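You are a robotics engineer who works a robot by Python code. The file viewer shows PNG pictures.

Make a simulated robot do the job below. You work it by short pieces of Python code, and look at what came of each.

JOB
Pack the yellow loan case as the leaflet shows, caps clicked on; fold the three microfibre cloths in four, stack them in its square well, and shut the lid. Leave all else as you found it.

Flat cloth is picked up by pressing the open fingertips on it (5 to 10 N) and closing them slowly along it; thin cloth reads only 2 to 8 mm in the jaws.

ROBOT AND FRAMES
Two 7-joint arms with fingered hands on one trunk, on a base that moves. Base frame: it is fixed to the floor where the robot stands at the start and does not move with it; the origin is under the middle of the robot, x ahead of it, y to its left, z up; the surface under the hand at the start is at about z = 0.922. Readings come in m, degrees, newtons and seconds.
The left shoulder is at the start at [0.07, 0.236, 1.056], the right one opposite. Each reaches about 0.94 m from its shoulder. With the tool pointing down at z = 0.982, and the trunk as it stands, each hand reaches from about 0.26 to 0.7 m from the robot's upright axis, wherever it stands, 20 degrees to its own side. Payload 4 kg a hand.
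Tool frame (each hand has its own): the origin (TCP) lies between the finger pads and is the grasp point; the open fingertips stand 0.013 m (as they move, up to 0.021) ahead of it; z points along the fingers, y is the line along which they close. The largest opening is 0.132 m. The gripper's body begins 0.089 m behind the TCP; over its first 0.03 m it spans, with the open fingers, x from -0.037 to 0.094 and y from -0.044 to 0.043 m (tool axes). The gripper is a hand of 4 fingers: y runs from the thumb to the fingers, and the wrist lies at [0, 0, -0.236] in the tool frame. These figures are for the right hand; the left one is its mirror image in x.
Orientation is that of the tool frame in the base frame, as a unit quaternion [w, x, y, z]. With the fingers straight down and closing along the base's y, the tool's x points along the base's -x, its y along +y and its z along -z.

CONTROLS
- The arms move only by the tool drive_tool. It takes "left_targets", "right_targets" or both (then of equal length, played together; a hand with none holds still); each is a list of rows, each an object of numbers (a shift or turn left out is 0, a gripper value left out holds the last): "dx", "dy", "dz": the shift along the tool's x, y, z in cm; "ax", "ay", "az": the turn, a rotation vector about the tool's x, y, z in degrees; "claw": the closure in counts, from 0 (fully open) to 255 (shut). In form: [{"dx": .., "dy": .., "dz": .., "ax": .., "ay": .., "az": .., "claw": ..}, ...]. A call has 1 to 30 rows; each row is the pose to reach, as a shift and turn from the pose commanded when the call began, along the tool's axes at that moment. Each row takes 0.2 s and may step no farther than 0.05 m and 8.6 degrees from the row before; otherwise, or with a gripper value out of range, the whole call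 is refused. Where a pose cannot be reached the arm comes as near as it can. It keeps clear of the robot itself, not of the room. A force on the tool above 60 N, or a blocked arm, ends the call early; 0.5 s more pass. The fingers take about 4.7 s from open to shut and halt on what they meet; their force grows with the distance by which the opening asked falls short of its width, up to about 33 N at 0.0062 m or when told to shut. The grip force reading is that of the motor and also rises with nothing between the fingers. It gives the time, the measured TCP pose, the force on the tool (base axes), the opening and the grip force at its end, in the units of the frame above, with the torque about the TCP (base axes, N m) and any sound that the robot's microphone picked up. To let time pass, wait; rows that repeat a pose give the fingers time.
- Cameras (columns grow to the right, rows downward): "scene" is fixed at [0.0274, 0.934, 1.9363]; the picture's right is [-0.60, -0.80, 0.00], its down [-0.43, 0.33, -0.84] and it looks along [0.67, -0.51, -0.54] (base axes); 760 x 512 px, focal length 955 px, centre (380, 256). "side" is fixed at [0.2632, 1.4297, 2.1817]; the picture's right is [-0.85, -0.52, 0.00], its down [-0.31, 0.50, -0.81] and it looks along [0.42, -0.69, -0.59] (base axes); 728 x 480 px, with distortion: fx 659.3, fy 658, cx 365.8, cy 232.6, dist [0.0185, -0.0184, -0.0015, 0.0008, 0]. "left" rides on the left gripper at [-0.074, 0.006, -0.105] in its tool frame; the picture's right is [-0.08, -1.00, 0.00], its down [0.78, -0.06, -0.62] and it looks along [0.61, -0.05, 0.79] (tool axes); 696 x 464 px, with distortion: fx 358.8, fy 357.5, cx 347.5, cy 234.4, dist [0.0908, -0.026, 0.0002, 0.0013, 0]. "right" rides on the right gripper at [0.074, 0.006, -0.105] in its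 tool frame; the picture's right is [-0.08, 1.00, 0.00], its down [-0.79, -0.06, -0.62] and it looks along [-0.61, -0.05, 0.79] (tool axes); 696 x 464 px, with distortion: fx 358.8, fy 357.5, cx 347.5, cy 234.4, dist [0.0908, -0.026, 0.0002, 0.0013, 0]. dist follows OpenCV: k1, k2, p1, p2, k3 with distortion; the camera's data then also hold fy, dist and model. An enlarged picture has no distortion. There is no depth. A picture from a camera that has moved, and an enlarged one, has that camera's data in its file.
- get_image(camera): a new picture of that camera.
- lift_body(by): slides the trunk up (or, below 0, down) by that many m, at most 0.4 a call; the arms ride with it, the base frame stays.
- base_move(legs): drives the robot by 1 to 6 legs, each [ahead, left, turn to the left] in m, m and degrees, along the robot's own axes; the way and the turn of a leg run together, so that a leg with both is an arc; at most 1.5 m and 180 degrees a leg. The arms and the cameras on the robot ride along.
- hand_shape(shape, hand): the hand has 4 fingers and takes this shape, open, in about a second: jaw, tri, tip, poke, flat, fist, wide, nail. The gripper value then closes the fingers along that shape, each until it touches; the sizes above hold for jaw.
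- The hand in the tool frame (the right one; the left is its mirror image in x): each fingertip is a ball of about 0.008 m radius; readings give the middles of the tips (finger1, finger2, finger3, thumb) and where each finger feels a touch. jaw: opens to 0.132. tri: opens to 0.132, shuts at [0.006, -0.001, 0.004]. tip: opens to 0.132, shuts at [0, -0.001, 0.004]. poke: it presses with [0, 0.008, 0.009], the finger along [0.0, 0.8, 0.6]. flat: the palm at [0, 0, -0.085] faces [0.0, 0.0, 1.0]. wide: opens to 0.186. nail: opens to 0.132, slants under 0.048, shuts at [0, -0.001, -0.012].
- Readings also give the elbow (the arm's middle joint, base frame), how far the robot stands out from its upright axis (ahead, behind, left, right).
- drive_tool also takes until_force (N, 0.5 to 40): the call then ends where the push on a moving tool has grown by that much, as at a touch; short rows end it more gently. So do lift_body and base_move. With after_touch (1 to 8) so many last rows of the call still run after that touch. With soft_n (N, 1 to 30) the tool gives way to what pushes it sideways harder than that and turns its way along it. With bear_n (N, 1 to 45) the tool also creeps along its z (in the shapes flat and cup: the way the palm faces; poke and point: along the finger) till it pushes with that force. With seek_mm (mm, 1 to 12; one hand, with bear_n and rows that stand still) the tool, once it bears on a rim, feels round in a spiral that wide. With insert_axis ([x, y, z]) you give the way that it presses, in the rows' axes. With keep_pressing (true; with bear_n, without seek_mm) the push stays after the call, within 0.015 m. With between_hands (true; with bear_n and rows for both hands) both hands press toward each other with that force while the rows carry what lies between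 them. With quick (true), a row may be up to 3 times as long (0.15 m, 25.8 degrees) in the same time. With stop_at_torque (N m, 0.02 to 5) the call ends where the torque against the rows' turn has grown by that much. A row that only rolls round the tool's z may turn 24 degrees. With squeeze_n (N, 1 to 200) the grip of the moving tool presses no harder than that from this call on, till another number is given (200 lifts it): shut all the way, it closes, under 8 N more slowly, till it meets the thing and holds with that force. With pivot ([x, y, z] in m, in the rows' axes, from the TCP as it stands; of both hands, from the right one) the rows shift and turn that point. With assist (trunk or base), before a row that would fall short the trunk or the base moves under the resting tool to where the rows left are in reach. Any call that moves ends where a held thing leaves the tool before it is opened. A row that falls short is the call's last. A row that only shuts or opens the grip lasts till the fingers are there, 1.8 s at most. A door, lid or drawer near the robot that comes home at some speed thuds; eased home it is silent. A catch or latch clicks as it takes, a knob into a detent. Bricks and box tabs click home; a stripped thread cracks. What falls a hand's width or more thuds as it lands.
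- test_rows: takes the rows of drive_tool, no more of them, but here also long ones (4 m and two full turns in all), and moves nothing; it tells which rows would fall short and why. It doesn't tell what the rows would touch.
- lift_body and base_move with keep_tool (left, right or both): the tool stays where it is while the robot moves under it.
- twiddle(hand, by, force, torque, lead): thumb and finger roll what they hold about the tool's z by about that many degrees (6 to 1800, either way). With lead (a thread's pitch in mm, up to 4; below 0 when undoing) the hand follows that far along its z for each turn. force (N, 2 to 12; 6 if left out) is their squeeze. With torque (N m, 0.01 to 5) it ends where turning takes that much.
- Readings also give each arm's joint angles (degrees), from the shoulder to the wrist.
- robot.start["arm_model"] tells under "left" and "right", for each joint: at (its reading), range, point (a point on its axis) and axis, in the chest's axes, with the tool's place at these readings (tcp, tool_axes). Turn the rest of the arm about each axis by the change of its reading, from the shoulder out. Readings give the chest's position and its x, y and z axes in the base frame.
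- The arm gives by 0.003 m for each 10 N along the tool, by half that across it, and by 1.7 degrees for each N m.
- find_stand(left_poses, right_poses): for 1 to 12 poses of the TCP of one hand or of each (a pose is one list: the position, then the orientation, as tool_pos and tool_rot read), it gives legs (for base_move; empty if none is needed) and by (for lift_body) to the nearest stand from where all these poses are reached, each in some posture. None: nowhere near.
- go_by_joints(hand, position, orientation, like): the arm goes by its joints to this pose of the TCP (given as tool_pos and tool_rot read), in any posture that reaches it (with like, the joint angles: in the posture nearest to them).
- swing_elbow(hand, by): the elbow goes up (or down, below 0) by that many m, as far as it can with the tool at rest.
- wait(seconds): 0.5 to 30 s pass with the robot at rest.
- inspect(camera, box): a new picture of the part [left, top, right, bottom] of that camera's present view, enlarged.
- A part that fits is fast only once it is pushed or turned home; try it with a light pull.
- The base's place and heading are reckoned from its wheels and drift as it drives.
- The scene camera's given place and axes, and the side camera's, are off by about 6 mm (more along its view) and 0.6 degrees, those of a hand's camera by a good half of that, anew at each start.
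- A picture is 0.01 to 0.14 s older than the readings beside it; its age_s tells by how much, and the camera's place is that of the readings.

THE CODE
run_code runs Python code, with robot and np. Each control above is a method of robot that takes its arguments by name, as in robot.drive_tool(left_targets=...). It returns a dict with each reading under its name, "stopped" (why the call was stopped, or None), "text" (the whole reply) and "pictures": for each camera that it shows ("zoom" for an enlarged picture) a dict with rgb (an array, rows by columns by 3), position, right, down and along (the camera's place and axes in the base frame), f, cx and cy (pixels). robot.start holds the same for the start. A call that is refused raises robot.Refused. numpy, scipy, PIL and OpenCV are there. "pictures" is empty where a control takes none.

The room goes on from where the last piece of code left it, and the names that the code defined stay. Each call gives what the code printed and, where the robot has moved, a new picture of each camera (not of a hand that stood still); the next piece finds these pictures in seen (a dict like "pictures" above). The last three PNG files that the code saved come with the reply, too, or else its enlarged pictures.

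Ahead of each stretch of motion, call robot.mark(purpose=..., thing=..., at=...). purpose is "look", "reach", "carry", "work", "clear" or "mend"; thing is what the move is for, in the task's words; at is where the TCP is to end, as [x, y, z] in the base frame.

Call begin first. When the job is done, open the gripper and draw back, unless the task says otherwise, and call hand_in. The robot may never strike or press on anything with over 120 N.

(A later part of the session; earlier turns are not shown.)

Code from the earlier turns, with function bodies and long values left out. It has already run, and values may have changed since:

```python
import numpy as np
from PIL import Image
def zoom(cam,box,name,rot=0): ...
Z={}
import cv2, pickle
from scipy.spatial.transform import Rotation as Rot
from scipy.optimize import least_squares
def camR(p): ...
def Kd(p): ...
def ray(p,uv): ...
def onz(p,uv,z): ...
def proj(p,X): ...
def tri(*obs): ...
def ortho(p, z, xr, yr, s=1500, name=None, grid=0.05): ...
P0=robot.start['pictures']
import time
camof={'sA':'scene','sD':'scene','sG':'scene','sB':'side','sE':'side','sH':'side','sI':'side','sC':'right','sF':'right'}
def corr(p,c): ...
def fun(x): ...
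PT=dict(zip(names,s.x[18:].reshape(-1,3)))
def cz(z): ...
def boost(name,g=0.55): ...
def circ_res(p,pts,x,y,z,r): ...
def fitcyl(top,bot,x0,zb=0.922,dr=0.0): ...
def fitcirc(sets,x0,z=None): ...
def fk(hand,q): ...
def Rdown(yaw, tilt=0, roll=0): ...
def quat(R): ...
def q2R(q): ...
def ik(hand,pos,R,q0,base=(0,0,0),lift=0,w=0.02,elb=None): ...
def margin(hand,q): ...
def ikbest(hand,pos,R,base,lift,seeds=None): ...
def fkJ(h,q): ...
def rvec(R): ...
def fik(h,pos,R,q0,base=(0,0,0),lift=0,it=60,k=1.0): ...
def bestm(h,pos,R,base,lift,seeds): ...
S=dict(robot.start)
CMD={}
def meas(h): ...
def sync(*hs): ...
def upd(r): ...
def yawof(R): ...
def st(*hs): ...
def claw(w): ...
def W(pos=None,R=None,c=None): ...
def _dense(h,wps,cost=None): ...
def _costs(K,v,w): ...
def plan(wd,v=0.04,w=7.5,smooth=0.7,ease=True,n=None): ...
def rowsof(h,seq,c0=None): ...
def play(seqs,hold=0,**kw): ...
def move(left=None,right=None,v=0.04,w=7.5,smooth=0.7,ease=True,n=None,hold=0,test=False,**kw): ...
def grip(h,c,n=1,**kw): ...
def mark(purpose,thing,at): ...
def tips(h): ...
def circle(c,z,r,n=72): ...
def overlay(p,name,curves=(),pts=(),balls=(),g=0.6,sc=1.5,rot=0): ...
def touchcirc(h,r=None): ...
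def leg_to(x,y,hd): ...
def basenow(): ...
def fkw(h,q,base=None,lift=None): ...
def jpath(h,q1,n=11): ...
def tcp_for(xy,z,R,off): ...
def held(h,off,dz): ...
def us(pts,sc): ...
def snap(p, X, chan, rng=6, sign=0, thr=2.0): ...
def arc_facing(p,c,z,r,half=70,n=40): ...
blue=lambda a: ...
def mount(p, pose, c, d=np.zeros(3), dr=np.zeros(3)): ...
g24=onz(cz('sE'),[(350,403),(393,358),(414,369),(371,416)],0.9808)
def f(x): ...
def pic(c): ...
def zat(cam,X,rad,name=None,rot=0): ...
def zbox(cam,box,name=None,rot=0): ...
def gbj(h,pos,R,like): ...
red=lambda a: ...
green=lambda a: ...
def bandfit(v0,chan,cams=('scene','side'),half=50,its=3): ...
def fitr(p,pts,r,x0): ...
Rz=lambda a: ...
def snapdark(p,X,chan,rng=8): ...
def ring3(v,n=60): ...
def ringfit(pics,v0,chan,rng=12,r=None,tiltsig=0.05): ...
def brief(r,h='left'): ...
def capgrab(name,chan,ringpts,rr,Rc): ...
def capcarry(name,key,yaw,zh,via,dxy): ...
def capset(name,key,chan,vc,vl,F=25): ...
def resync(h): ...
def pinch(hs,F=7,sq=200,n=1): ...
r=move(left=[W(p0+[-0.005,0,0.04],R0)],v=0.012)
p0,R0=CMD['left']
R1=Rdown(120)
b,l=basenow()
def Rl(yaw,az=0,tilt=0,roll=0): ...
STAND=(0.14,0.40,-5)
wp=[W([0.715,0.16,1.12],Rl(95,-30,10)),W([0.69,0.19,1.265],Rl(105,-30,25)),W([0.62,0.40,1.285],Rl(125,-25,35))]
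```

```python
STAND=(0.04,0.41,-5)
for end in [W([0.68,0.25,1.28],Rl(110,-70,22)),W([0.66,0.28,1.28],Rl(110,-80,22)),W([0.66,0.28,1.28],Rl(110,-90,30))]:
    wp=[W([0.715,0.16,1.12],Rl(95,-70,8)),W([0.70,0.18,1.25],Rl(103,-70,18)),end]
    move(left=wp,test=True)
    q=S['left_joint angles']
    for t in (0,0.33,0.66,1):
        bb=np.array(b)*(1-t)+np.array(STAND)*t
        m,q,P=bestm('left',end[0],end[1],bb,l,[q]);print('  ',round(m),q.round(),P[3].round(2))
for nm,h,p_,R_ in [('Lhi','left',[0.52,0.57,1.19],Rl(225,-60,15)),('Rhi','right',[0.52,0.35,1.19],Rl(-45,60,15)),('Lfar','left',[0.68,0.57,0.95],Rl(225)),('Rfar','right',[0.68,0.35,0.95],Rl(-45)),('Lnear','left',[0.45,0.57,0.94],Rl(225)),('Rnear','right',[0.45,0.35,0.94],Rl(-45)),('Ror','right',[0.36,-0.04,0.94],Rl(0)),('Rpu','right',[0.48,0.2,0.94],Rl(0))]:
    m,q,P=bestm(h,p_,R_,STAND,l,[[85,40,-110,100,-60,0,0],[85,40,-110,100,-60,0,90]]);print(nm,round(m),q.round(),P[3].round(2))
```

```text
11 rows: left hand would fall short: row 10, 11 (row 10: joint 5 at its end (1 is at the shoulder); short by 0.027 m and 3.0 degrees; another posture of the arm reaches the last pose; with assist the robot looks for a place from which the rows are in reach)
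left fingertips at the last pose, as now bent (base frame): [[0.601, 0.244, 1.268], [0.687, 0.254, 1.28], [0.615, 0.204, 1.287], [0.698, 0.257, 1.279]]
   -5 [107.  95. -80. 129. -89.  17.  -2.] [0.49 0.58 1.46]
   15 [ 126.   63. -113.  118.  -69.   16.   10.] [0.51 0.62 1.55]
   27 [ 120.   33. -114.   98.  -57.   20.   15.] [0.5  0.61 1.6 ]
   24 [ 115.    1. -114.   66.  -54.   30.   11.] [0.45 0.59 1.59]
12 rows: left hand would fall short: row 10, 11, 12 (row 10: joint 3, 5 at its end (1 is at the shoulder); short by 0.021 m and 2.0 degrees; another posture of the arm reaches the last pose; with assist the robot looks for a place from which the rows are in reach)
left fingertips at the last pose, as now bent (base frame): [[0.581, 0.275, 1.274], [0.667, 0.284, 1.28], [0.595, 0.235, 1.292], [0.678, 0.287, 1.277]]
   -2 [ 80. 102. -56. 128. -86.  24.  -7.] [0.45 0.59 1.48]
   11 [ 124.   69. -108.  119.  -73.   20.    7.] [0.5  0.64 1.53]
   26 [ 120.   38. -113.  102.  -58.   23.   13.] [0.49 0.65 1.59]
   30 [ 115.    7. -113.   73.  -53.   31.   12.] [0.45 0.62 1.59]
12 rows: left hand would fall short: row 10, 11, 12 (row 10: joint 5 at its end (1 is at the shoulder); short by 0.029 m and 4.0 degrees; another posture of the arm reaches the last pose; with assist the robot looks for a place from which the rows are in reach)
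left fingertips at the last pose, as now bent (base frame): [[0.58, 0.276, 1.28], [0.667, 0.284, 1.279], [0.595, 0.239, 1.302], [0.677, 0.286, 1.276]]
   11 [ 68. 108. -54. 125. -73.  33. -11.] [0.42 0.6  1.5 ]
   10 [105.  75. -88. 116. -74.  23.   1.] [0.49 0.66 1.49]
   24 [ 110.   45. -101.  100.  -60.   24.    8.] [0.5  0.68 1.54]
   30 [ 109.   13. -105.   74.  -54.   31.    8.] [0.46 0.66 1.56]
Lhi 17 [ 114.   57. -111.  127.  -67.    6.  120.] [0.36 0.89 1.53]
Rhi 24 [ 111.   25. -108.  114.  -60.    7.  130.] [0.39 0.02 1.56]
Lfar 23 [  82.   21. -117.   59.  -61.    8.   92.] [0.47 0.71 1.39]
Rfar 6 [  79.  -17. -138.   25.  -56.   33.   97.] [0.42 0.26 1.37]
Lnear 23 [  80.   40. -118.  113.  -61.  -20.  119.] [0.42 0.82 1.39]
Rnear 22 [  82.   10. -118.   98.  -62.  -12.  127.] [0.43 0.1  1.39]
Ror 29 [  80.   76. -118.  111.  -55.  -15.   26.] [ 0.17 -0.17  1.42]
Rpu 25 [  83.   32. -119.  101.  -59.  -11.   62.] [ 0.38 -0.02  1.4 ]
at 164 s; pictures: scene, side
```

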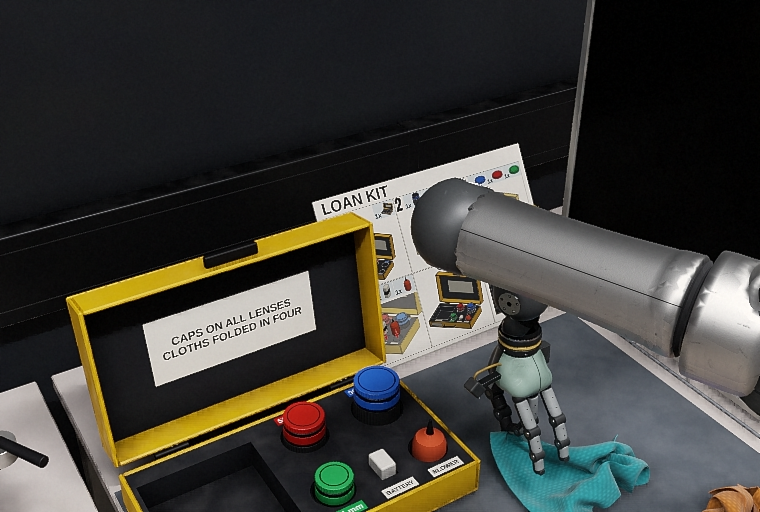

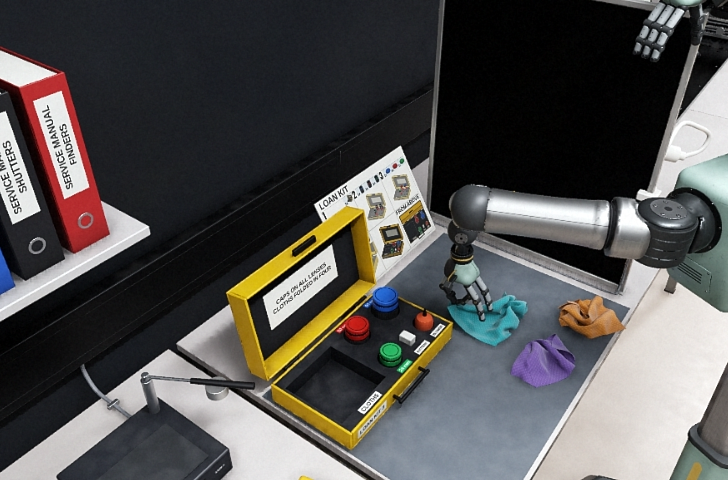

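```python
wp=[W([0.715,0.125,1.10],Rl(90,-70,8)),W([0.68,0.05,1.29],Rl(95,-70,22))]
r=move(left=wp,test=True)
if 'every row' in r['text']:
    mark('carry','teal cloth',wp[-1][0])
    r=move(left=wp,v=0.03);st('left')
    Z['scene']=zat('scene',[0.68,0.05,1.12],0.22,'z1.png');Z['side']=zat('side',[0.68,0.05,1.12],0.22,'z2.png')
```

```text
10 rows: every row is in reach
left fingertips at the last pose, as now bent (base frame): [[0.603, 0.064, 1.272], [0.687, 0.053, 1.292], [0.604, 0.022, 1.29], [0.698, 0.053, 1.291]]
t 167.1 stopped: None base [0.1344, 0.1102, -30.4] chest z 1.4522
left pos [0.6798 0.0521 1.2916] yaw 95.5 z [ 0.118 -0.353 -0.928] F [0.4, -0.2, 0.2] T [0.05, 0.07, -0.02] w 0.007 g 32.8 
   q [122.1, 61.4, -103.4, 123.7, -73.2, 12.4, 10.8] elb [0.6011, 0.4441, 1.549] 
   tips [[-0.0229, 0.077, 0.0045], [-0.0005, -0.0065, -0.0003], [0.0229, 0.0774, 0.0025], [0.0001, -0.0176, 0.0025]]
at 167 s; pictures: scene, left, side, z1.png, z2.png
```

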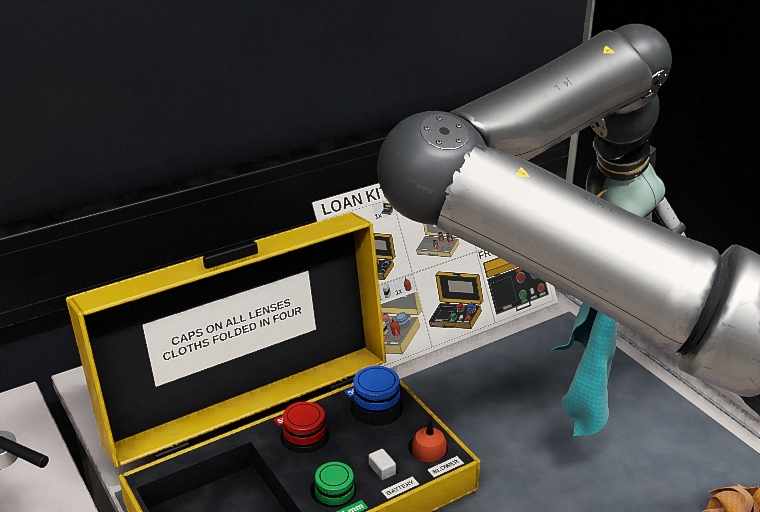

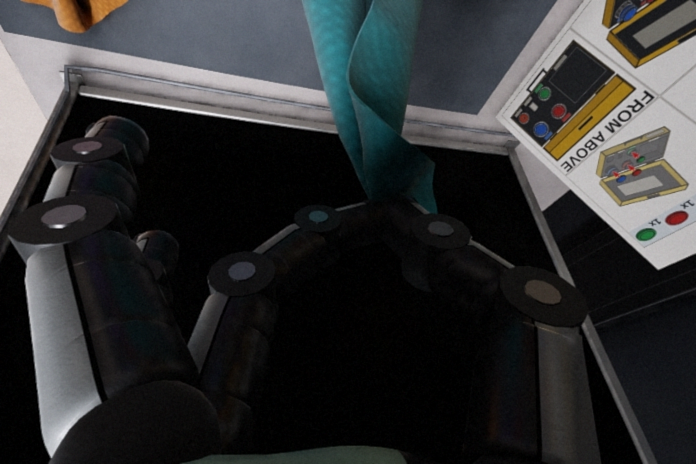

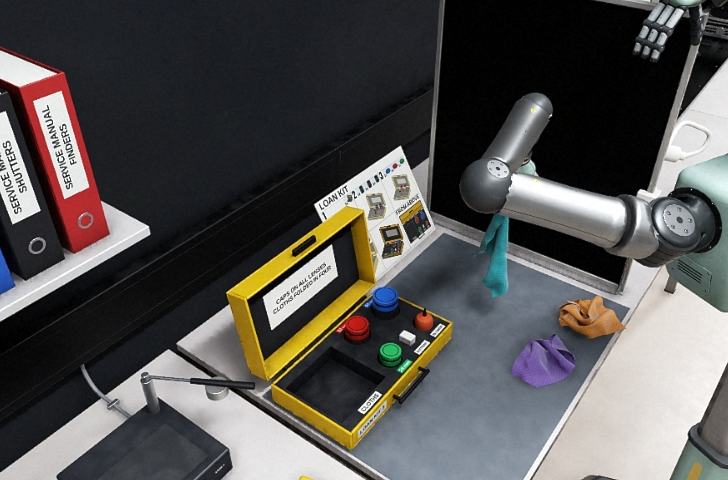

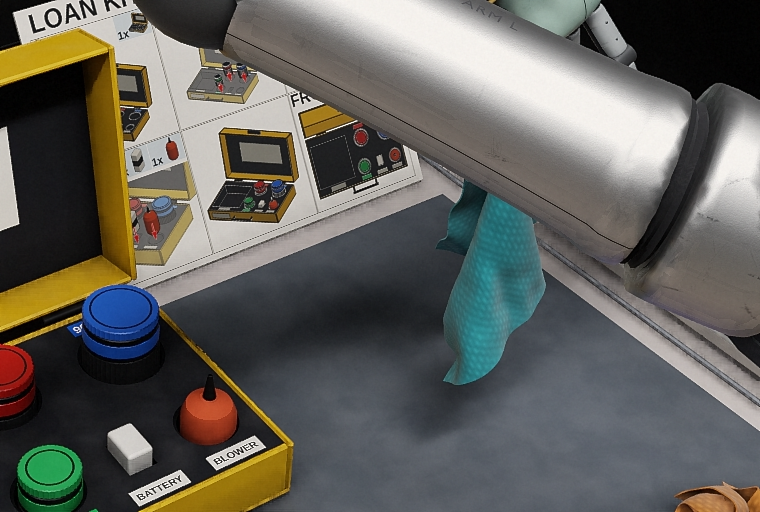

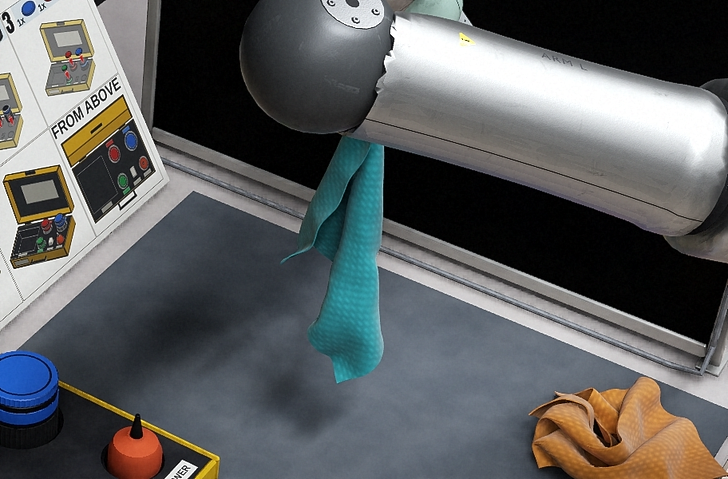

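```python
hold=tips('left')[[1,3]].mean(0)+meas('left')[1][:,2]*0.009
for nm,a,b_ in [('side corner',(436,247),(282,261)),('bottom',(444,380),(337,383))]:
    X,e=tri((Z['scene'],a),(Z['side'],b_));print(nm,X,e,np.linalg.norm(X-hold))
lg=leg_to(*STAND);print(lg)
mark('carry','teal cloth',[0.56,0.585,1.29])
r=upd(robot.base_move(legs=[lg]));sync();st()
```

```text
side corner [0.7545 0.0499 1.0745] [0.0072 0.0072] 0.21764323663516244
bottom [0.6613 0.1307 1.0293] [0.0083 0.0083] 0.26834074201556274
[-0.1826, 0.259, 25.4]
t 170.1 stopped: None base [0.0406, 0.4157, -5.9] chest z 1.4524
left pos [0.5623 0.5922 1.2918] yaw 120.5 z [ 0.257 -0.273 -0.927] F [0.2, 0.1, 0.0] T [-0.02, 0.05, 0.0] w 0.007 g 33.2 
   q [122.1, 61.3, -103.3, 123.8, -73.3, 12.3, 11.4] elb [0.3289, 0.9142, 1.549] 
   tips [[-0.0229, 0.077, 0.0045], [-0.0005, -0.0065, -0.0003], [0.0229, 0.0774, 0.0025], [0.0, -0.0179, 0.0009]]
right pos [0.3705 0.381  1.6862] yaw -5.3 z [-0.002 -0.004 -1.   ] F [-0.1, 0.3, 0.0] T [-0.05, 0.0, 0.02] w 0.1319 g 0.1 
   q [164.8, 10.4, -121.4, 73.4, 48.1, 115.0, -167.9] elb [0.187, 0.127, 1.7833] 
   tips [[0.0231, 0.0734, 0.0046], [0.0, 0.0742, 0.0045], [-0.0226, 0.0746, 0.0048], [-0.0002, -0.0757, 0.0046]]
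at 170 s; pictures: scene, right, left, side
```

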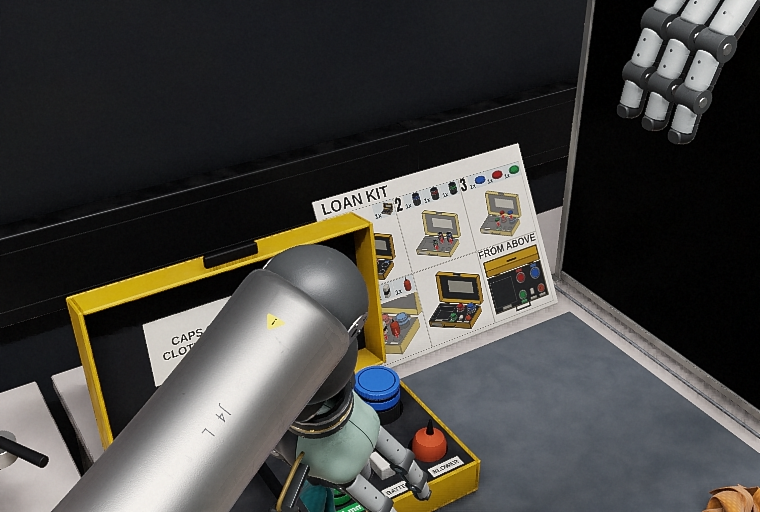

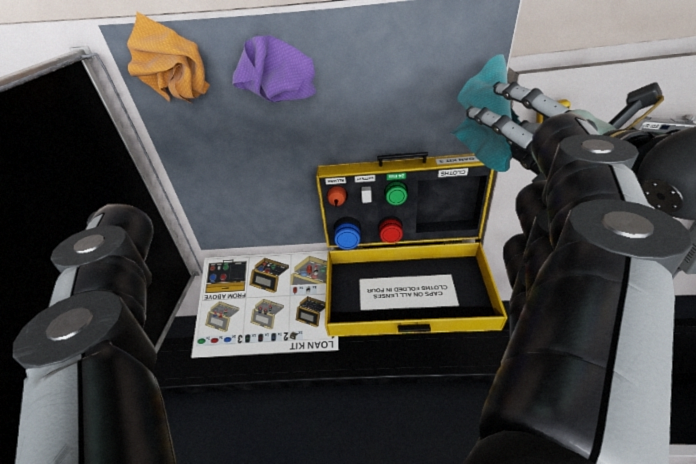

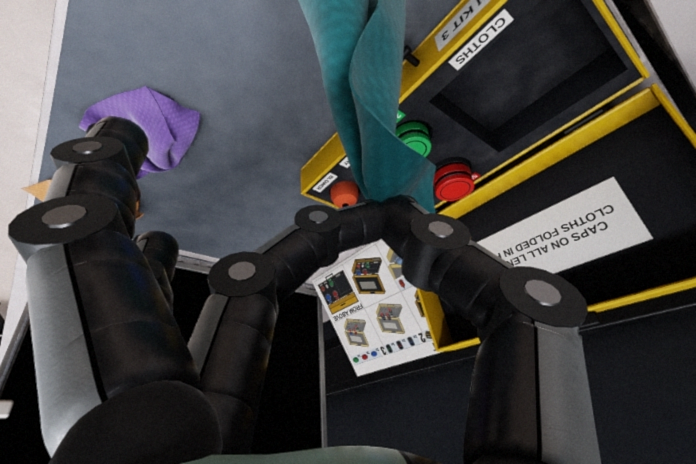

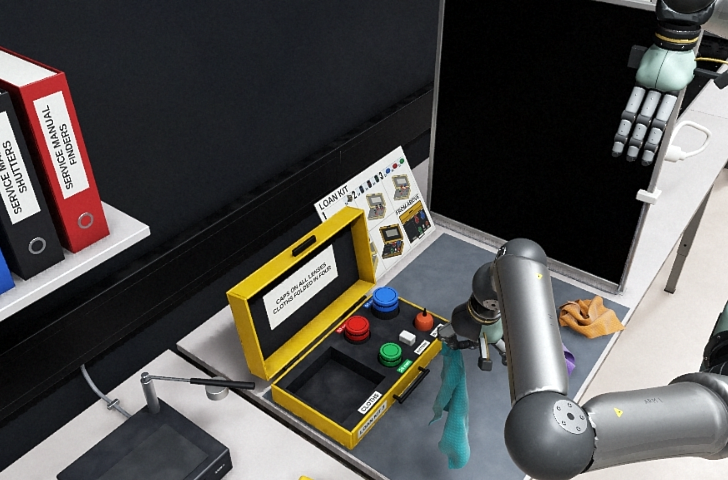

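```python
time.sleep(3)
Z['side']=zbox('side',[385,335,525,480],'z1.png')
Z['hr']=zbox('right',[420,35,560,185],'z2.png',180)
Z['hr2']=zbox('right',[300,140,510,260],'z3.png')
```

```text
at 173 s; pictures: z1.png, z2.png, z3.png
```

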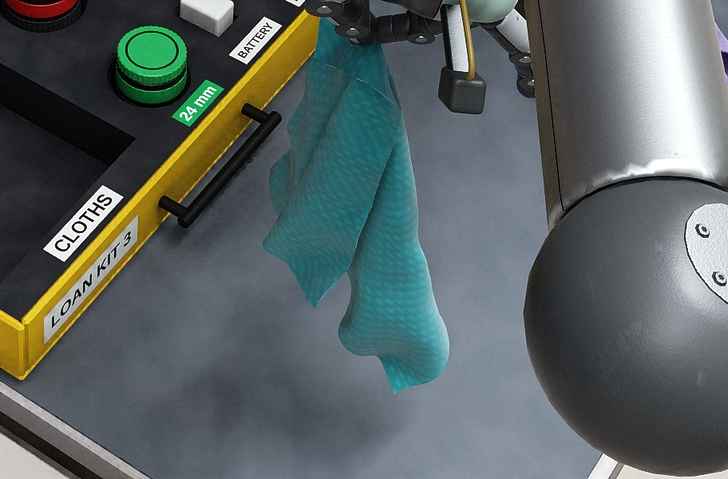

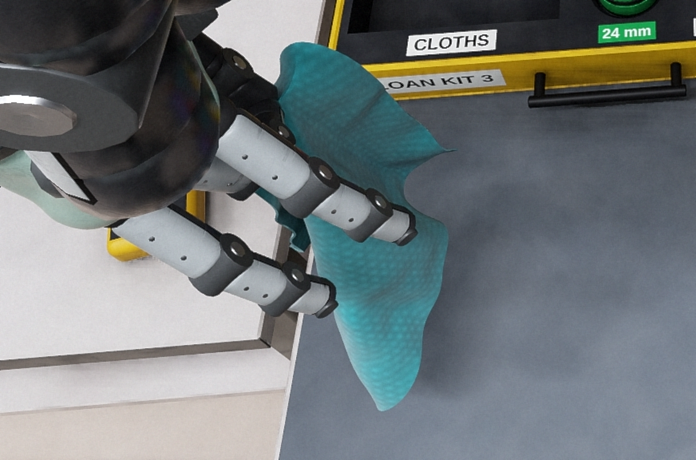

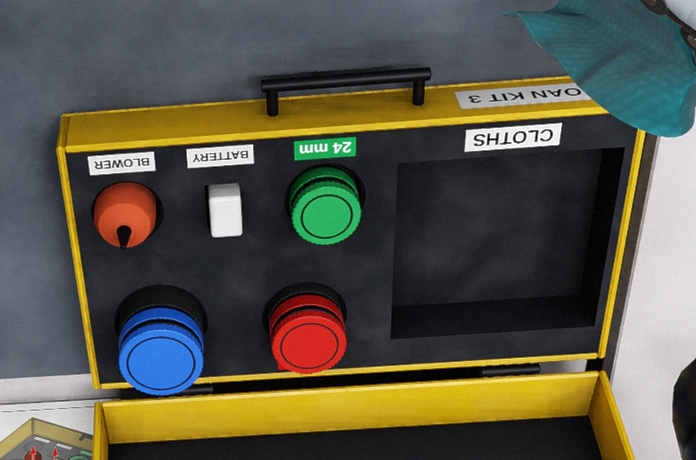

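```python
WC=np.array([[0.9653,0.6397],[0.9497,0.4713],[0.7817,0.487],[0.7973,0.6553]]) # cloth well BL,BR,FR,FL
KP={'bl0':PT['bl0'],'bl1':PT['bl1'],'bl2':PT['bl2'],'bl3':PT['bl3'],'ba0':PT['ba0'],'ba1':PT['ba1'],'ba2':PT['ba2'],'ba3':PT['ba3'],'g0':g24[0],'g1':g24[1],'g2':g24[2],'g3':g24[3],
'wBL':np.r_[WC[0],0.9805],'wBR':np.r_[WC[1],0.9805],'wFR':np.r_[WC[2],0.9805],'wFL':np.r_[WC[3],0.9805],'bcap':np.array([0.8985,0.286,1.0338]),'rcap':np.array([0.9135,0.4036,1.02]),'gcap':np.array([0.8009,0.4284,1.0075]),'cFRb':PT['cFRb']}
def shiftcam(p,x):
    # told -> true: x=(dx,dy,dz,rz,rx,ry) about the camera
    return corr(p,np.r_[x[0],x[1],x[2],x[4],x[5],x[3]])
def register(p,obs,sr=0.004):
    def f(x): return np.r_[np.concatenate([(proj(shiftcam(p,x),KP[k] if isinstance(k,str) else k)-uv)/1.5 for k,uv in obs]),x[:3]/[0.02,0.02,0.005],x[3]/0.03,x[4:]/sr]
    s=least_squares(f,np.zeros(6));return s.x,np.abs(s.fun[:-6]).mean()*1.5
o=[('bl2',(88,156)),('bl3',(155,151)),('bl0',(156,172)),('bl1',(90,177)),('ba2',(187,149)),('ba3',(253,144)),('ba0',(254,165)),('ba1',(188,169)),('g2',(294,141)),('g3',(357,137)),('g0',(356,157)),('g1',(294,161)),('wFR',(398,162)),('wFL',(625,148)),('wBL',(594,326)),('wBR',(390,339)),('bcap',(161,363)),('rcap',(309,345)),('gcap',(327,216))]
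xr,e=register(Z['hr2'],o);print(xr[:3],np.degrees(xr[3:]),e)
hr=shiftcam(Z['hr'],xr);f180=lambda uv,p=None:(695-uv[0],459-uv[1])
print('right corner',[tri((hr,f180((457,150))),(Z['side'],uv)) for uv in [(290,125),(270,170),(263,245)]])
print('left corner',tri((hr,f180((300,250))),(Z['side'],(314,308))))
print('bottom',tri((hr,f180((381,411))),(Z['side'],(392,393))),tri((hr,f180((381,411))),(Z['side'],(449,350))),tri((hr,f180((447,225))),(Z['side'],(340,335))))
v=ray(hr,f180((457,150)))[0]
for z in (1.04,1.07,1.1,1.13): X=hr['position']+v*(z-hr['position'][2])/v[2];print(X,proj(Z['side'],X))
```

```text
[ 0.0019 -0.0021 -0.0015] [-0.2677  0.0008 -0.0562] 0.8464017895041146
right corner [(array([0.6294, 0.5379, 1.1174]), array([0.012, 0.012])), (array([0.6414, 0.5461, 1.0803]), array([0.0071, 0.0071])), (array([0.6494, 0.558 , 1.029 ]), array([0.0076, 0.0076]))]
left corner (array([0.5746, 0.637 , 1.0965]), array([0.0031, 0.0031]))
bottom (array([0.5126, 0.61  , 1.0096]), array([0.0126, 0.0126])) (array([0.4926, 0.596 , 1.0579]), array([0.0051, 0.0051])) (array([0.5946, 0.5719, 1.0015]), array([0.0197, 0.0197]))
[0.6525 0.5552 1.04  ] [253.3185 220.8944]
[0.6384 0.5486 1.07  ] [279.5421 192.6207]
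[0.6244 0.5419 1.1   ] [306.4734 163.5839]
[0.6103 0.5352 1.13  ] [334.1415 133.7527]
at 173 s; pictures: none, as the robot has not moved
```

```python
def Rzy(z,y):
    z=np.array(z,float);z/=np.linalg.norm(z);y=np.array(y,float);y-=z*(y@z);y/=np.linalg.norm(y);return np.stack([np.cross(y,z),y,z],1)
b,l=basenow()
cB=np.array([0.638,0.549,1.07])
for zz,yy in [((0.25,0.75,-0.6),(-0.95,0.3,0)),((0.1,0.8,-0.6),(-1,0,0)),((0.25,0.75,-0.6),(0.95,-0.3,0))]:
    R=Rzy(zz,yy);pp=cB-R[:,2]*0.11
    m,q,P=bestm('right',pp,R,b,l,[[85,20,-110,90,-50,0,0],[85,20,-110,90,-50,0,120],[110,20,-120,90,-20,30,0]]);print(pp,round(m),q.round(),P[3].round(2))
    m2,q2,P=bestm('right',cB,R,b,l,[q]);print('   at corner',round(m2),q2.round())
    if yy[0]==-0.95: jpath('right',q,9);qq=q
```

```text
[0.6103 0.4659 1.1365] 46 [  81.   29. -100.   98.  -25.    2.  -14.] [ 0.38 -0.    1.4 ]
   at corner 36 [  74.   13. -101.   79.  -21.    2.  -18.]
0.0 [0.37  0.376 1.688] z [ 0.  0. -1.] yaw -5 elb [0.19 0.13 1.78] wr [0.37 0.38 1.92]
0.1 [0.388 0.426 1.648] z [-0.26  0.27 -0.93] yaw -33 elb [0.24 0.11 1.76] wr [0.45 0.36 1.87]
0.2 [0.419 0.471 1.618] z [-0.41  0.51 -0.76] yaw -60 elb [0.29 0.09 1.72] wr [0.51 0.35 1.8 ]
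0.4 [0.464 0.507 1.583] z [-0.43  0.72 -0.55] yaw -82 elb [0.33 0.07 1.68] wr [0.56 0.34 1.71]
0.5 [0.519 0.529 1.533] z [-0.33  0.86 -0.39] yaw -111 elb [0.37 0.05 1.63] wr [0.6  0.33 1.63]
0.6 [0.573 0.537 1.459] z [-0.16  0.93 -0.32] yaw 169 elb [0.39 0.04 1.57] wr [0.61 0.32 1.53]
0.8 [0.612 0.528 1.363] z [ 0.02  0.94 -0.34] yaw 114 elb [0.4  0.02 1.51] wr [0.61 0.31 1.44]
0.9 [0.626 0.504 1.251] z [ 0.17  0.88 -0.45] yaw 91 elb [0.4  0.01 1.45] wr [0.59 0.3  1.36]
1.0 [0.61  0.466 1.137] z [ 0.25  0.76 -0.6 ] yaw 72 elb [ 0.38 -0.    1.4 ] wr [0.55 0.29 1.28]
[0.6271 0.4614 1.1357] 45 [  83.   26. -102.   86.  -27.   19.  -27.] [0.4  0.02 1.4 ]
   at corner 33 [  75.   10. -103.   70.  -24.   17.  -29.]
[0.6103 0.4659 1.1365] 25 [ 54.  25. -60.  95. -53. -10. 147.] [0.35 0.02 1.27]
   at corner 34 [ 53.  11. -66.  76. -45. -10. 138.]
at 173 s; pictures: none, as the robot has not moved
```

```python
Rg=Rzy((0.25,0.8,-0.5),(-0.95,0.3,0));pp=cB-Rg[:,2]*0.19
m,q,P=bestm('right',pp,Rg,b,l,[[95,20,-110,100,-20,10,-20]]);print(pp,round(m),q.round());jpath('right',q,9)
mark('reach','teal cloth',pp)
r=gbj('right',pp,Rg,q);st('right')
pr=pic('right');PR3=pr
```

```text
[0.5893 0.3933 1.1673] 37 [  87.   43. -109.  107.  -14.    9.  -15.]
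0.0 [0.37  0.376 1.688] z [ 0.  0. -1.] yaw -5 elb [0.19 0.13 1.78] wr [0.37 0.38 1.92]
0.1 [0.388 0.409 1.649] z [-0.25  0.26 -0.93] yaw -32 elb [0.24 0.1  1.76] wr [0.45 0.35 1.87]
0.2 [0.417 0.44  1.619] z [-0.4   0.5  -0.77] yaw -59 elb [0.28 0.07 1.72] wr [0.51 0.32 1.8 ]
0.4 [0.458 0.462 1.585] z [-0.43  0.7  -0.57] yaw -81 elb [0.32 0.04 1.68] wr [0.56 0.3  1.72]
0.5 [0.507 0.474 1.538] z [-0.35  0.85 -0.39] yaw -107 elb [0.34 0.01 1.63] wr [0.59 0.27 1.63]
0.6 [0.555 0.473 1.47 ] z [-0.19  0.94 -0.29] yaw 178 elb [ 0.36 -0.01  1.58] wr [0.6  0.25 1.54]
0.8 [0.591 0.459 1.382] z [-0.01  0.96 -0.29] yaw 113 elb [ 0.36 -0.03  1.53] wr [0.59 0.23 1.45]
0.9 [0.605 0.432 1.277] z [ 0.15  0.92 -0.37] yaw 91 elb [ 0.35 -0.05  1.47] wr [0.57 0.22 1.36]
1.0 [0.589 0.393 1.167] z [ 0.26  0.82 -0.51] yaw 73 elb [ 0.34 -0.07  1.43] wr [0.53 0.2  1.29]
t 177.4 stopped: None base [0.0408, 0.4154, -5.9] chest z 1.4513
right pos [0.5888 0.3935 1.1674] yaw 72.6 z [ 0.255  0.819 -0.515] F [-0.4, 0.3, 0.7] T [-0.1, 0.09, 0.08] w 0.1319 g 0.0 
   q [85.4, 43.8, -105.8, 107.1, -16.1, 9.1, -15.9] elb [0.3312, -0.0709, 1.421] 
   tips [[0.0231, 0.0734, 0.0046], [0.0, 0.0742, 0.0045], [-0.0226, 0.0746, 0.0048], [-0.0002, -0.0757, 0.0046]]
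at 177 s; pictures: scene, right, side
```

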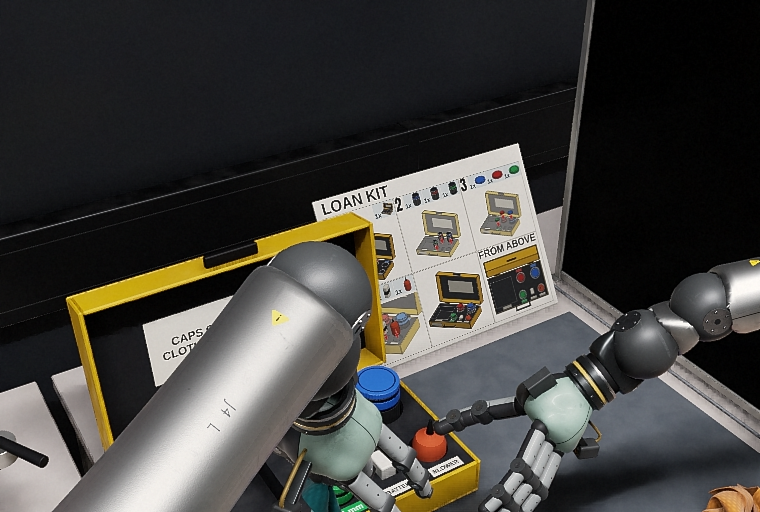

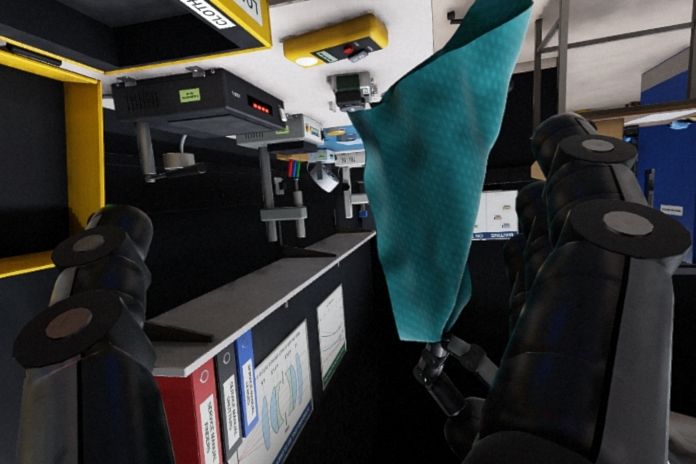

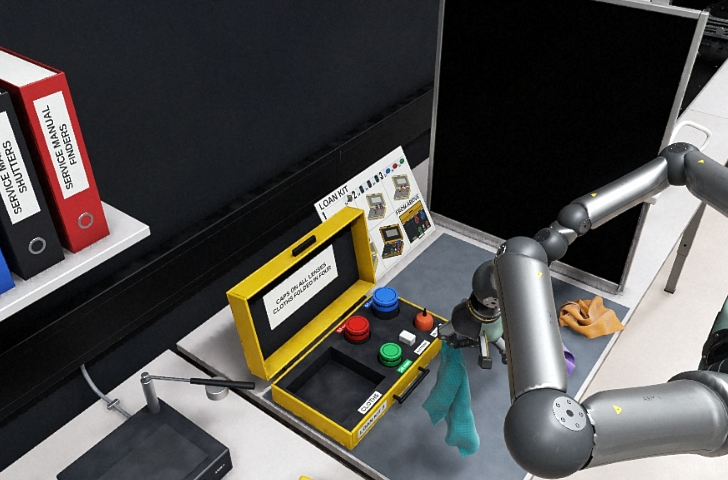

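```python
ims=[];ims2=[]
for i in range(4):
    a=pic('right');s_=pic('side');ims.append(np.rot90(a['rgb'],2)[90:464,130:400]);ims2.append(cv2.resize(s_['rgb'][335:480,400:505],(270,373),interpolation=cv2.INTER_CUBIC));time.sleep(0.25)
Image.fromarray(np.r_[np.concatenate(ims,1),np.concatenate(ims2,1)]).save('o1.png')
```

```text
at 177 s; pictures: o1.png
```

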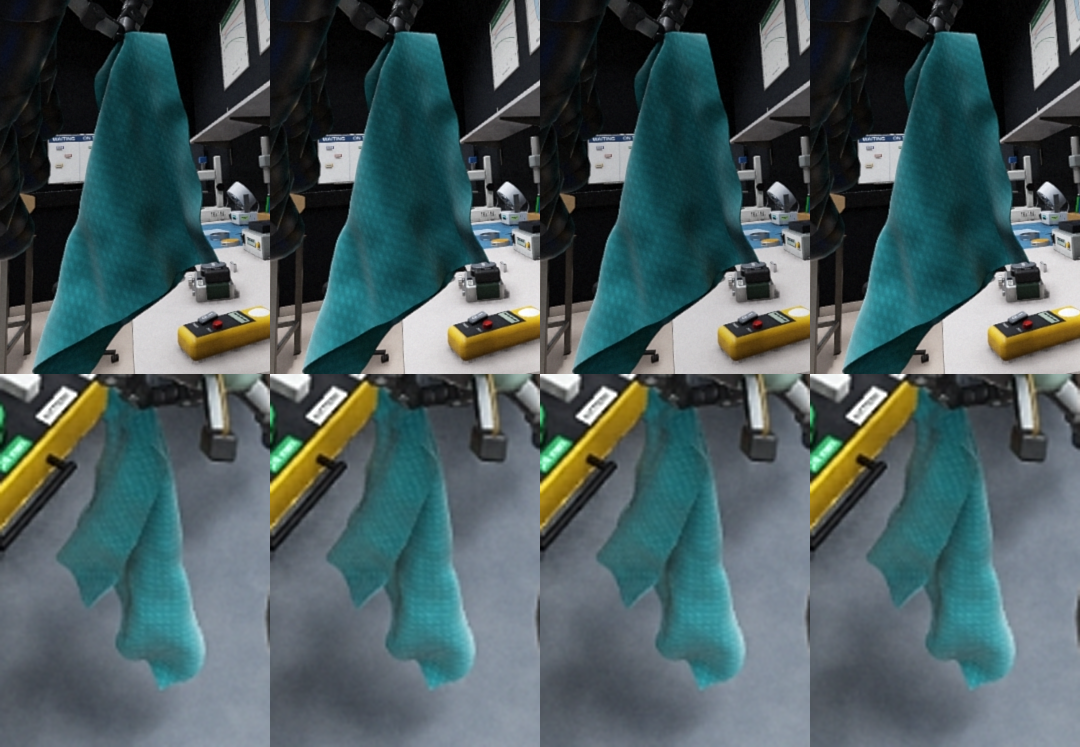

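```python
ims=[];ims2=[]
for i in range(4):
    if i: upd(robot.wait(seconds=0.5))
    a=pic('right');s_=pic('side');ims.append(np.rot90(a['rgb'],2)[90:464,130:400]);ims2.append(cv2.resize(s_['rgb'][335:480,400:505],(270,373),interpolation=cv2.INTER_CUBIC))
Image.fromarray(np.r_[np.concatenate(ims,1),np.concatenate(ims2,1)]).save('o1.png')
Z['hr']=zbox('right',[300,50,480,170],'z2.png',180)
Z['side']=zbox('side',[385,335,525,480],'z1.png')
```

```text
at 179 s; pictures: scene, side, o1.png, z2.png, z1.png
```

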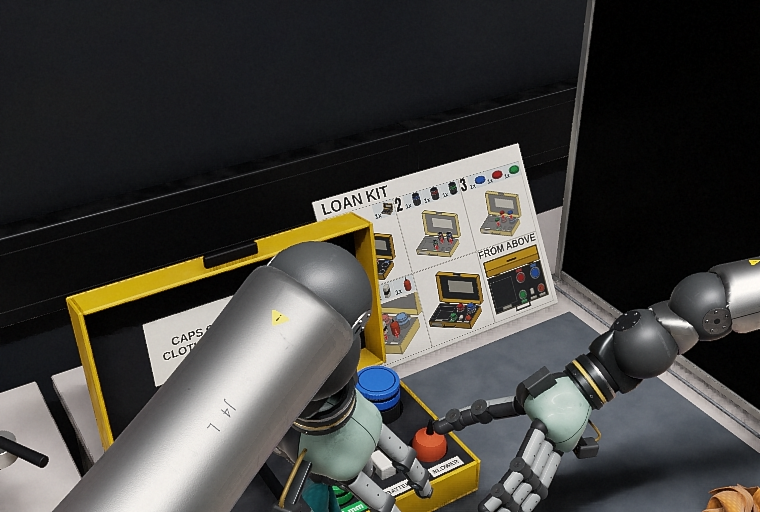

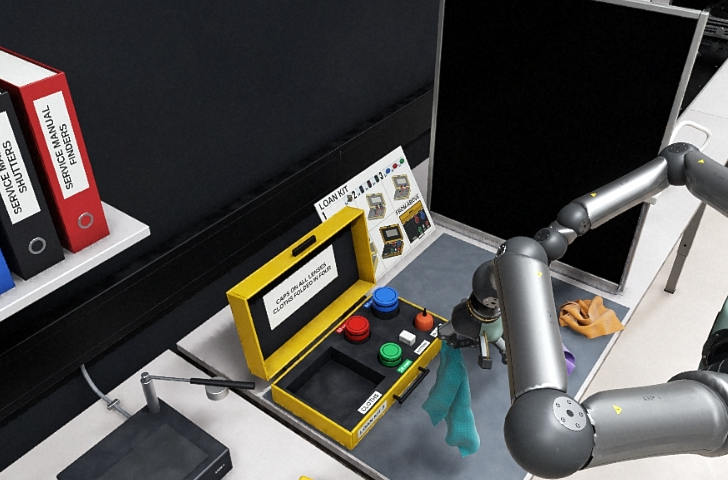

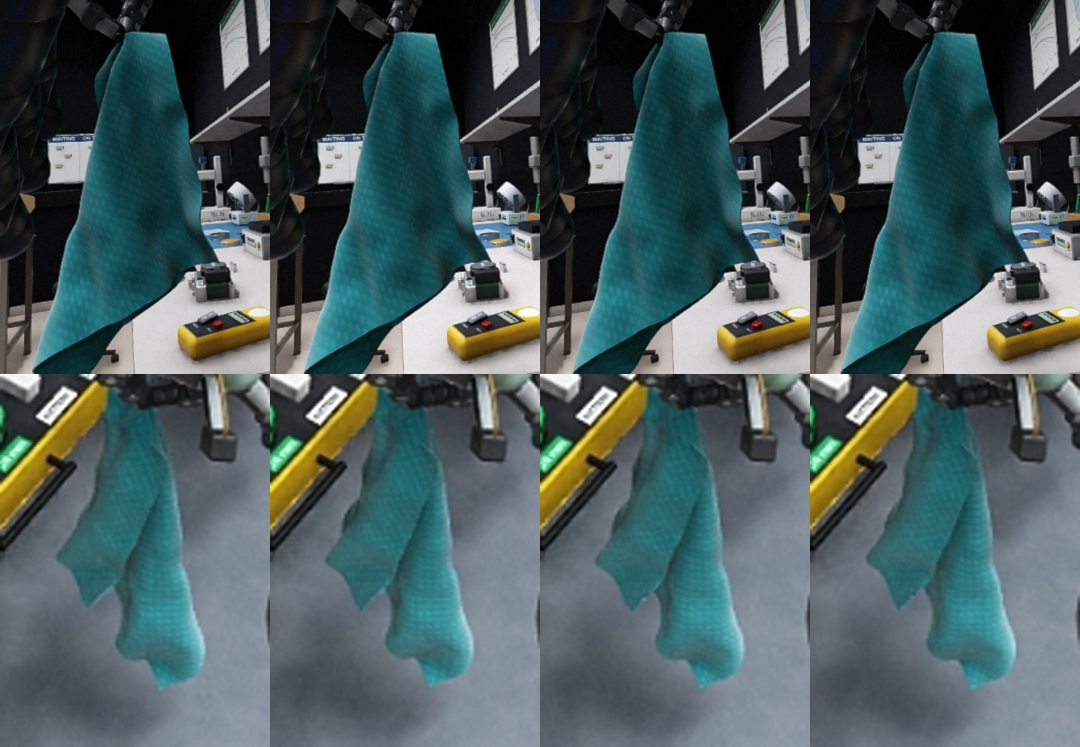

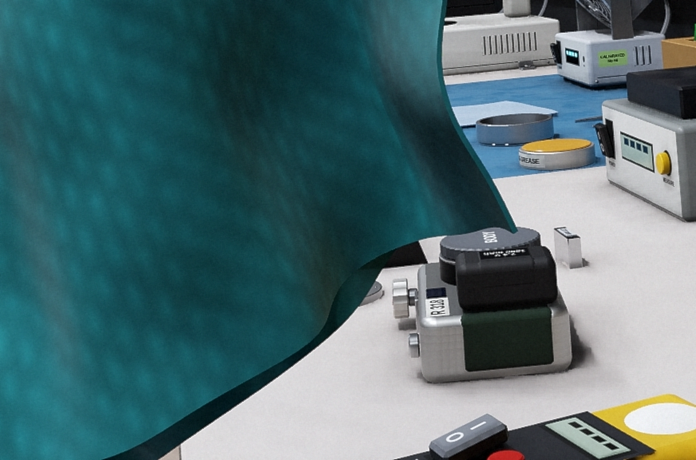

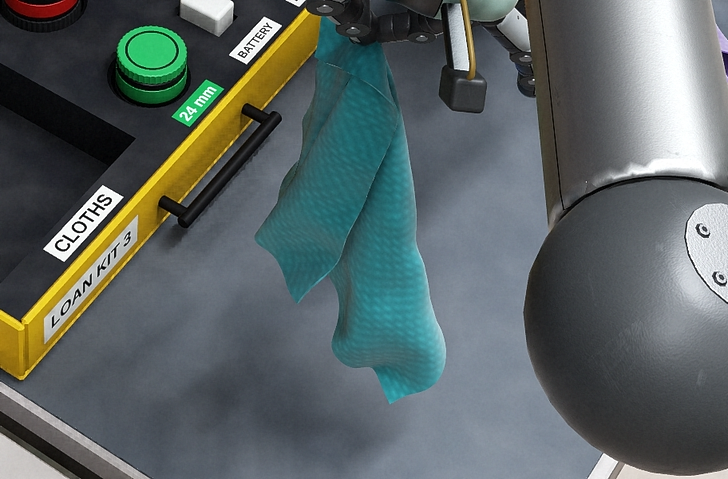

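```python
HR1=Z['hr'];uv1=f180((516,233))
X,e=tri((HR1,uv1),(hr,f180((457,150))));print(X,e)
hold=tips('left')[[1,3]].mean(0)+meas('left')[1][:,2]*0.009;print(hold,np.linalg.norm(X-hold))
v=ray(HR1,uv1)[0];print(HR1['position'],v)
for t in (0.24,0.26,0.28,0.30,0.32): Y=HR1['position']+v*t;print(t,Y,np.linalg.norm(Y-hold).round(3),proj(Z['side'],Y).round())
Rg=Rzy((0.15,0.87,-0.45),(-0.98,0.17,0))
pp=X+[-0.005,0,0.015]-Rg[:,2]*0.065
mark('reach','teal cloth',pp)
move(right=[W(pp,Rg,claw(0.055))],v=0.02,hold=2);st('right')
pr=pic('right');overlay(pr,'o1.png',pts=[X],balls=tips('right'),g=0.7,rot=180)
Z['side']=zbox('side',[385,335,525,480],'z1.png')
```

```text
[0.6336 0.5421 1.0948] [0.0063 0.0063]
[0.5764 0.5934 1.2839] 0.20408766679636997
[0.5464 0.2725 1.1569] [ 0.3203  0.9246 -0.2061]
0.24 [0.6233 0.4944 1.1074] 0.208 [341. 109.]
0.26 [0.6297 0.5129 1.1033] 0.205 [319. 128.]
0.28 [0.6361 0.5314 1.0992] 0.204 [297. 146.]
0.3 [0.6425 0.5499 1.0951] 0.205 [275. 166.]
0.32 [0.6489 0.5684 1.091 ] 0.208 [253. 185.]
t 182.2 stopped: None base [0.0408, 0.4154, -5.9] chest z 1.4513
right pos [0.6189 0.4852 1.1393] yaw 79.8 z [ 0.156  0.876 -0.457] F [-0.1, 0.5, 0.7] T [-0.12, 0.11, 0.13] w 0.0518 g 0.2 
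   q [79.4, 27.6, -103.9, 89.9, -13.1, 16.4, -19.9] elb [0.3841, 0.0079, 1.3851] 
   tips [[0.0233, 0.0348, 0.0046], [0.0003, 0.0346, 0.0048], [-0.0229, 0.0345, 0.0047], [-0.0002, -0.0336, 0.0029]]
at 182 s; pictures: scene, right, side, o1.png, z1.png
```

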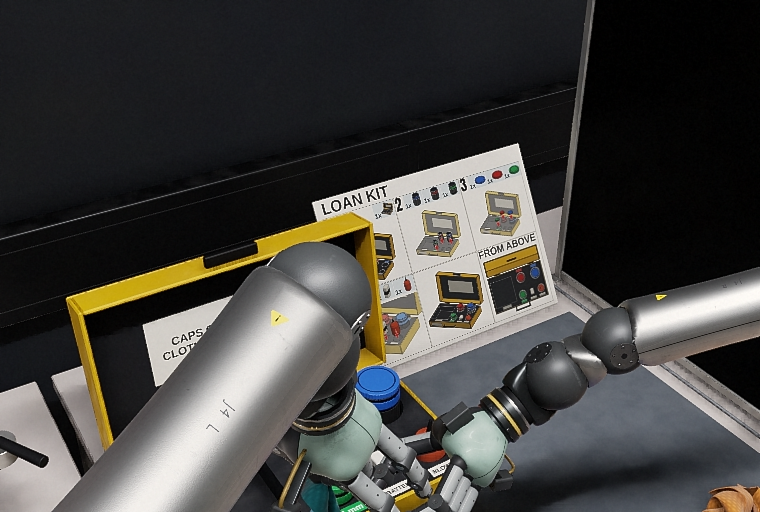

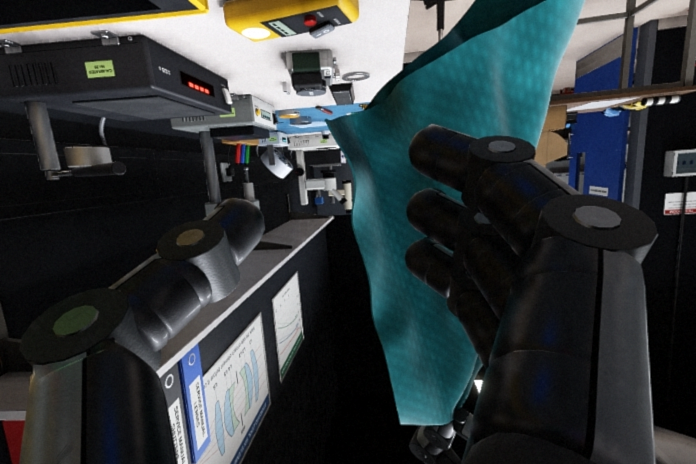

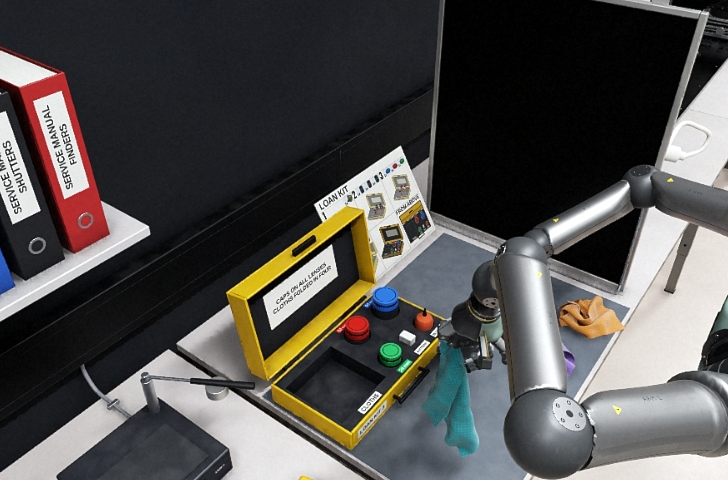

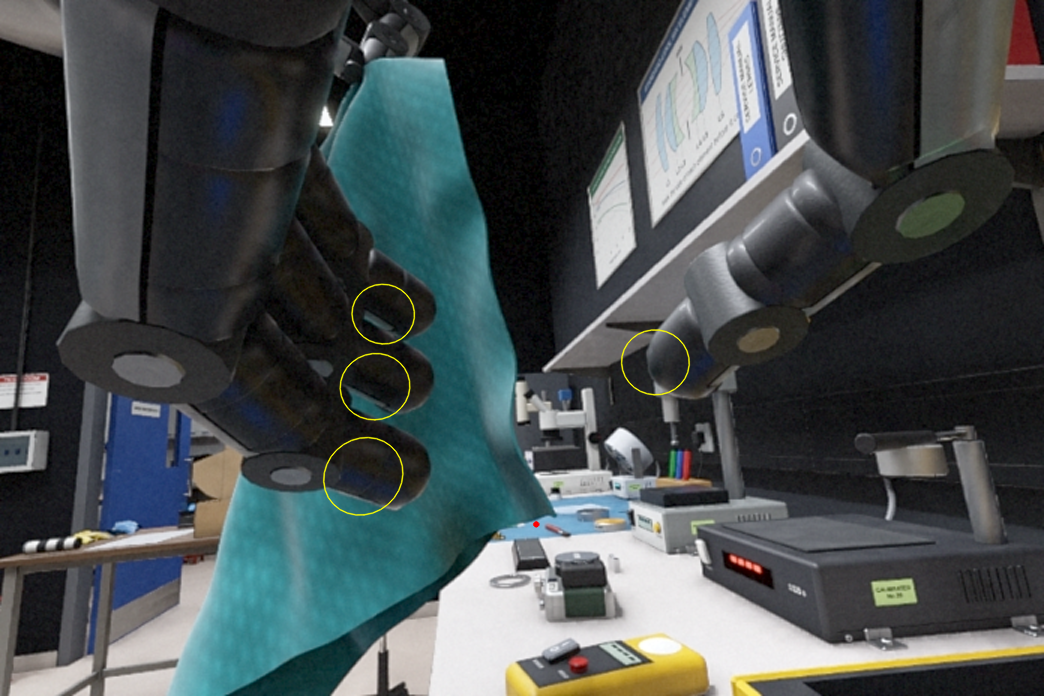

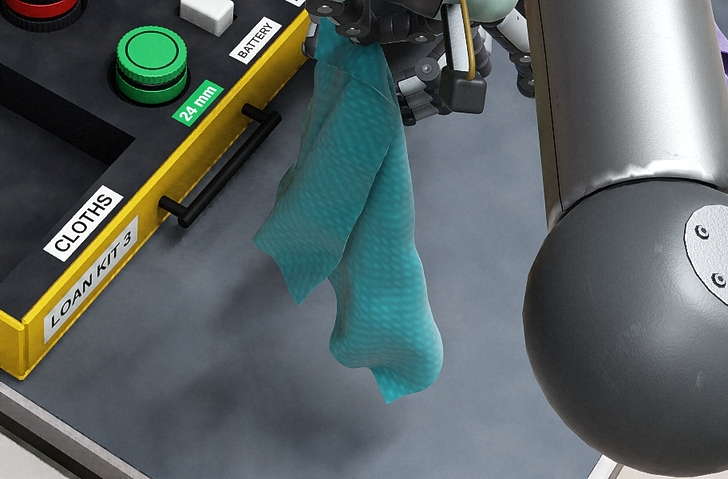

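```python
Z['r1']=zbox('right',[380,110,500,300],'z1.png');boost('z1.png',0.5)
Z['r2']=zbox('right',[190,180,310,270],'z2.png');boost('z2.png',0.45)
Z['r3']=zbox('right',[290,80,440,180],'z3.png');boost('z3.png',0.6)
```

```text
at 182 s; pictures: z1.png, z2.png, z3.png
```

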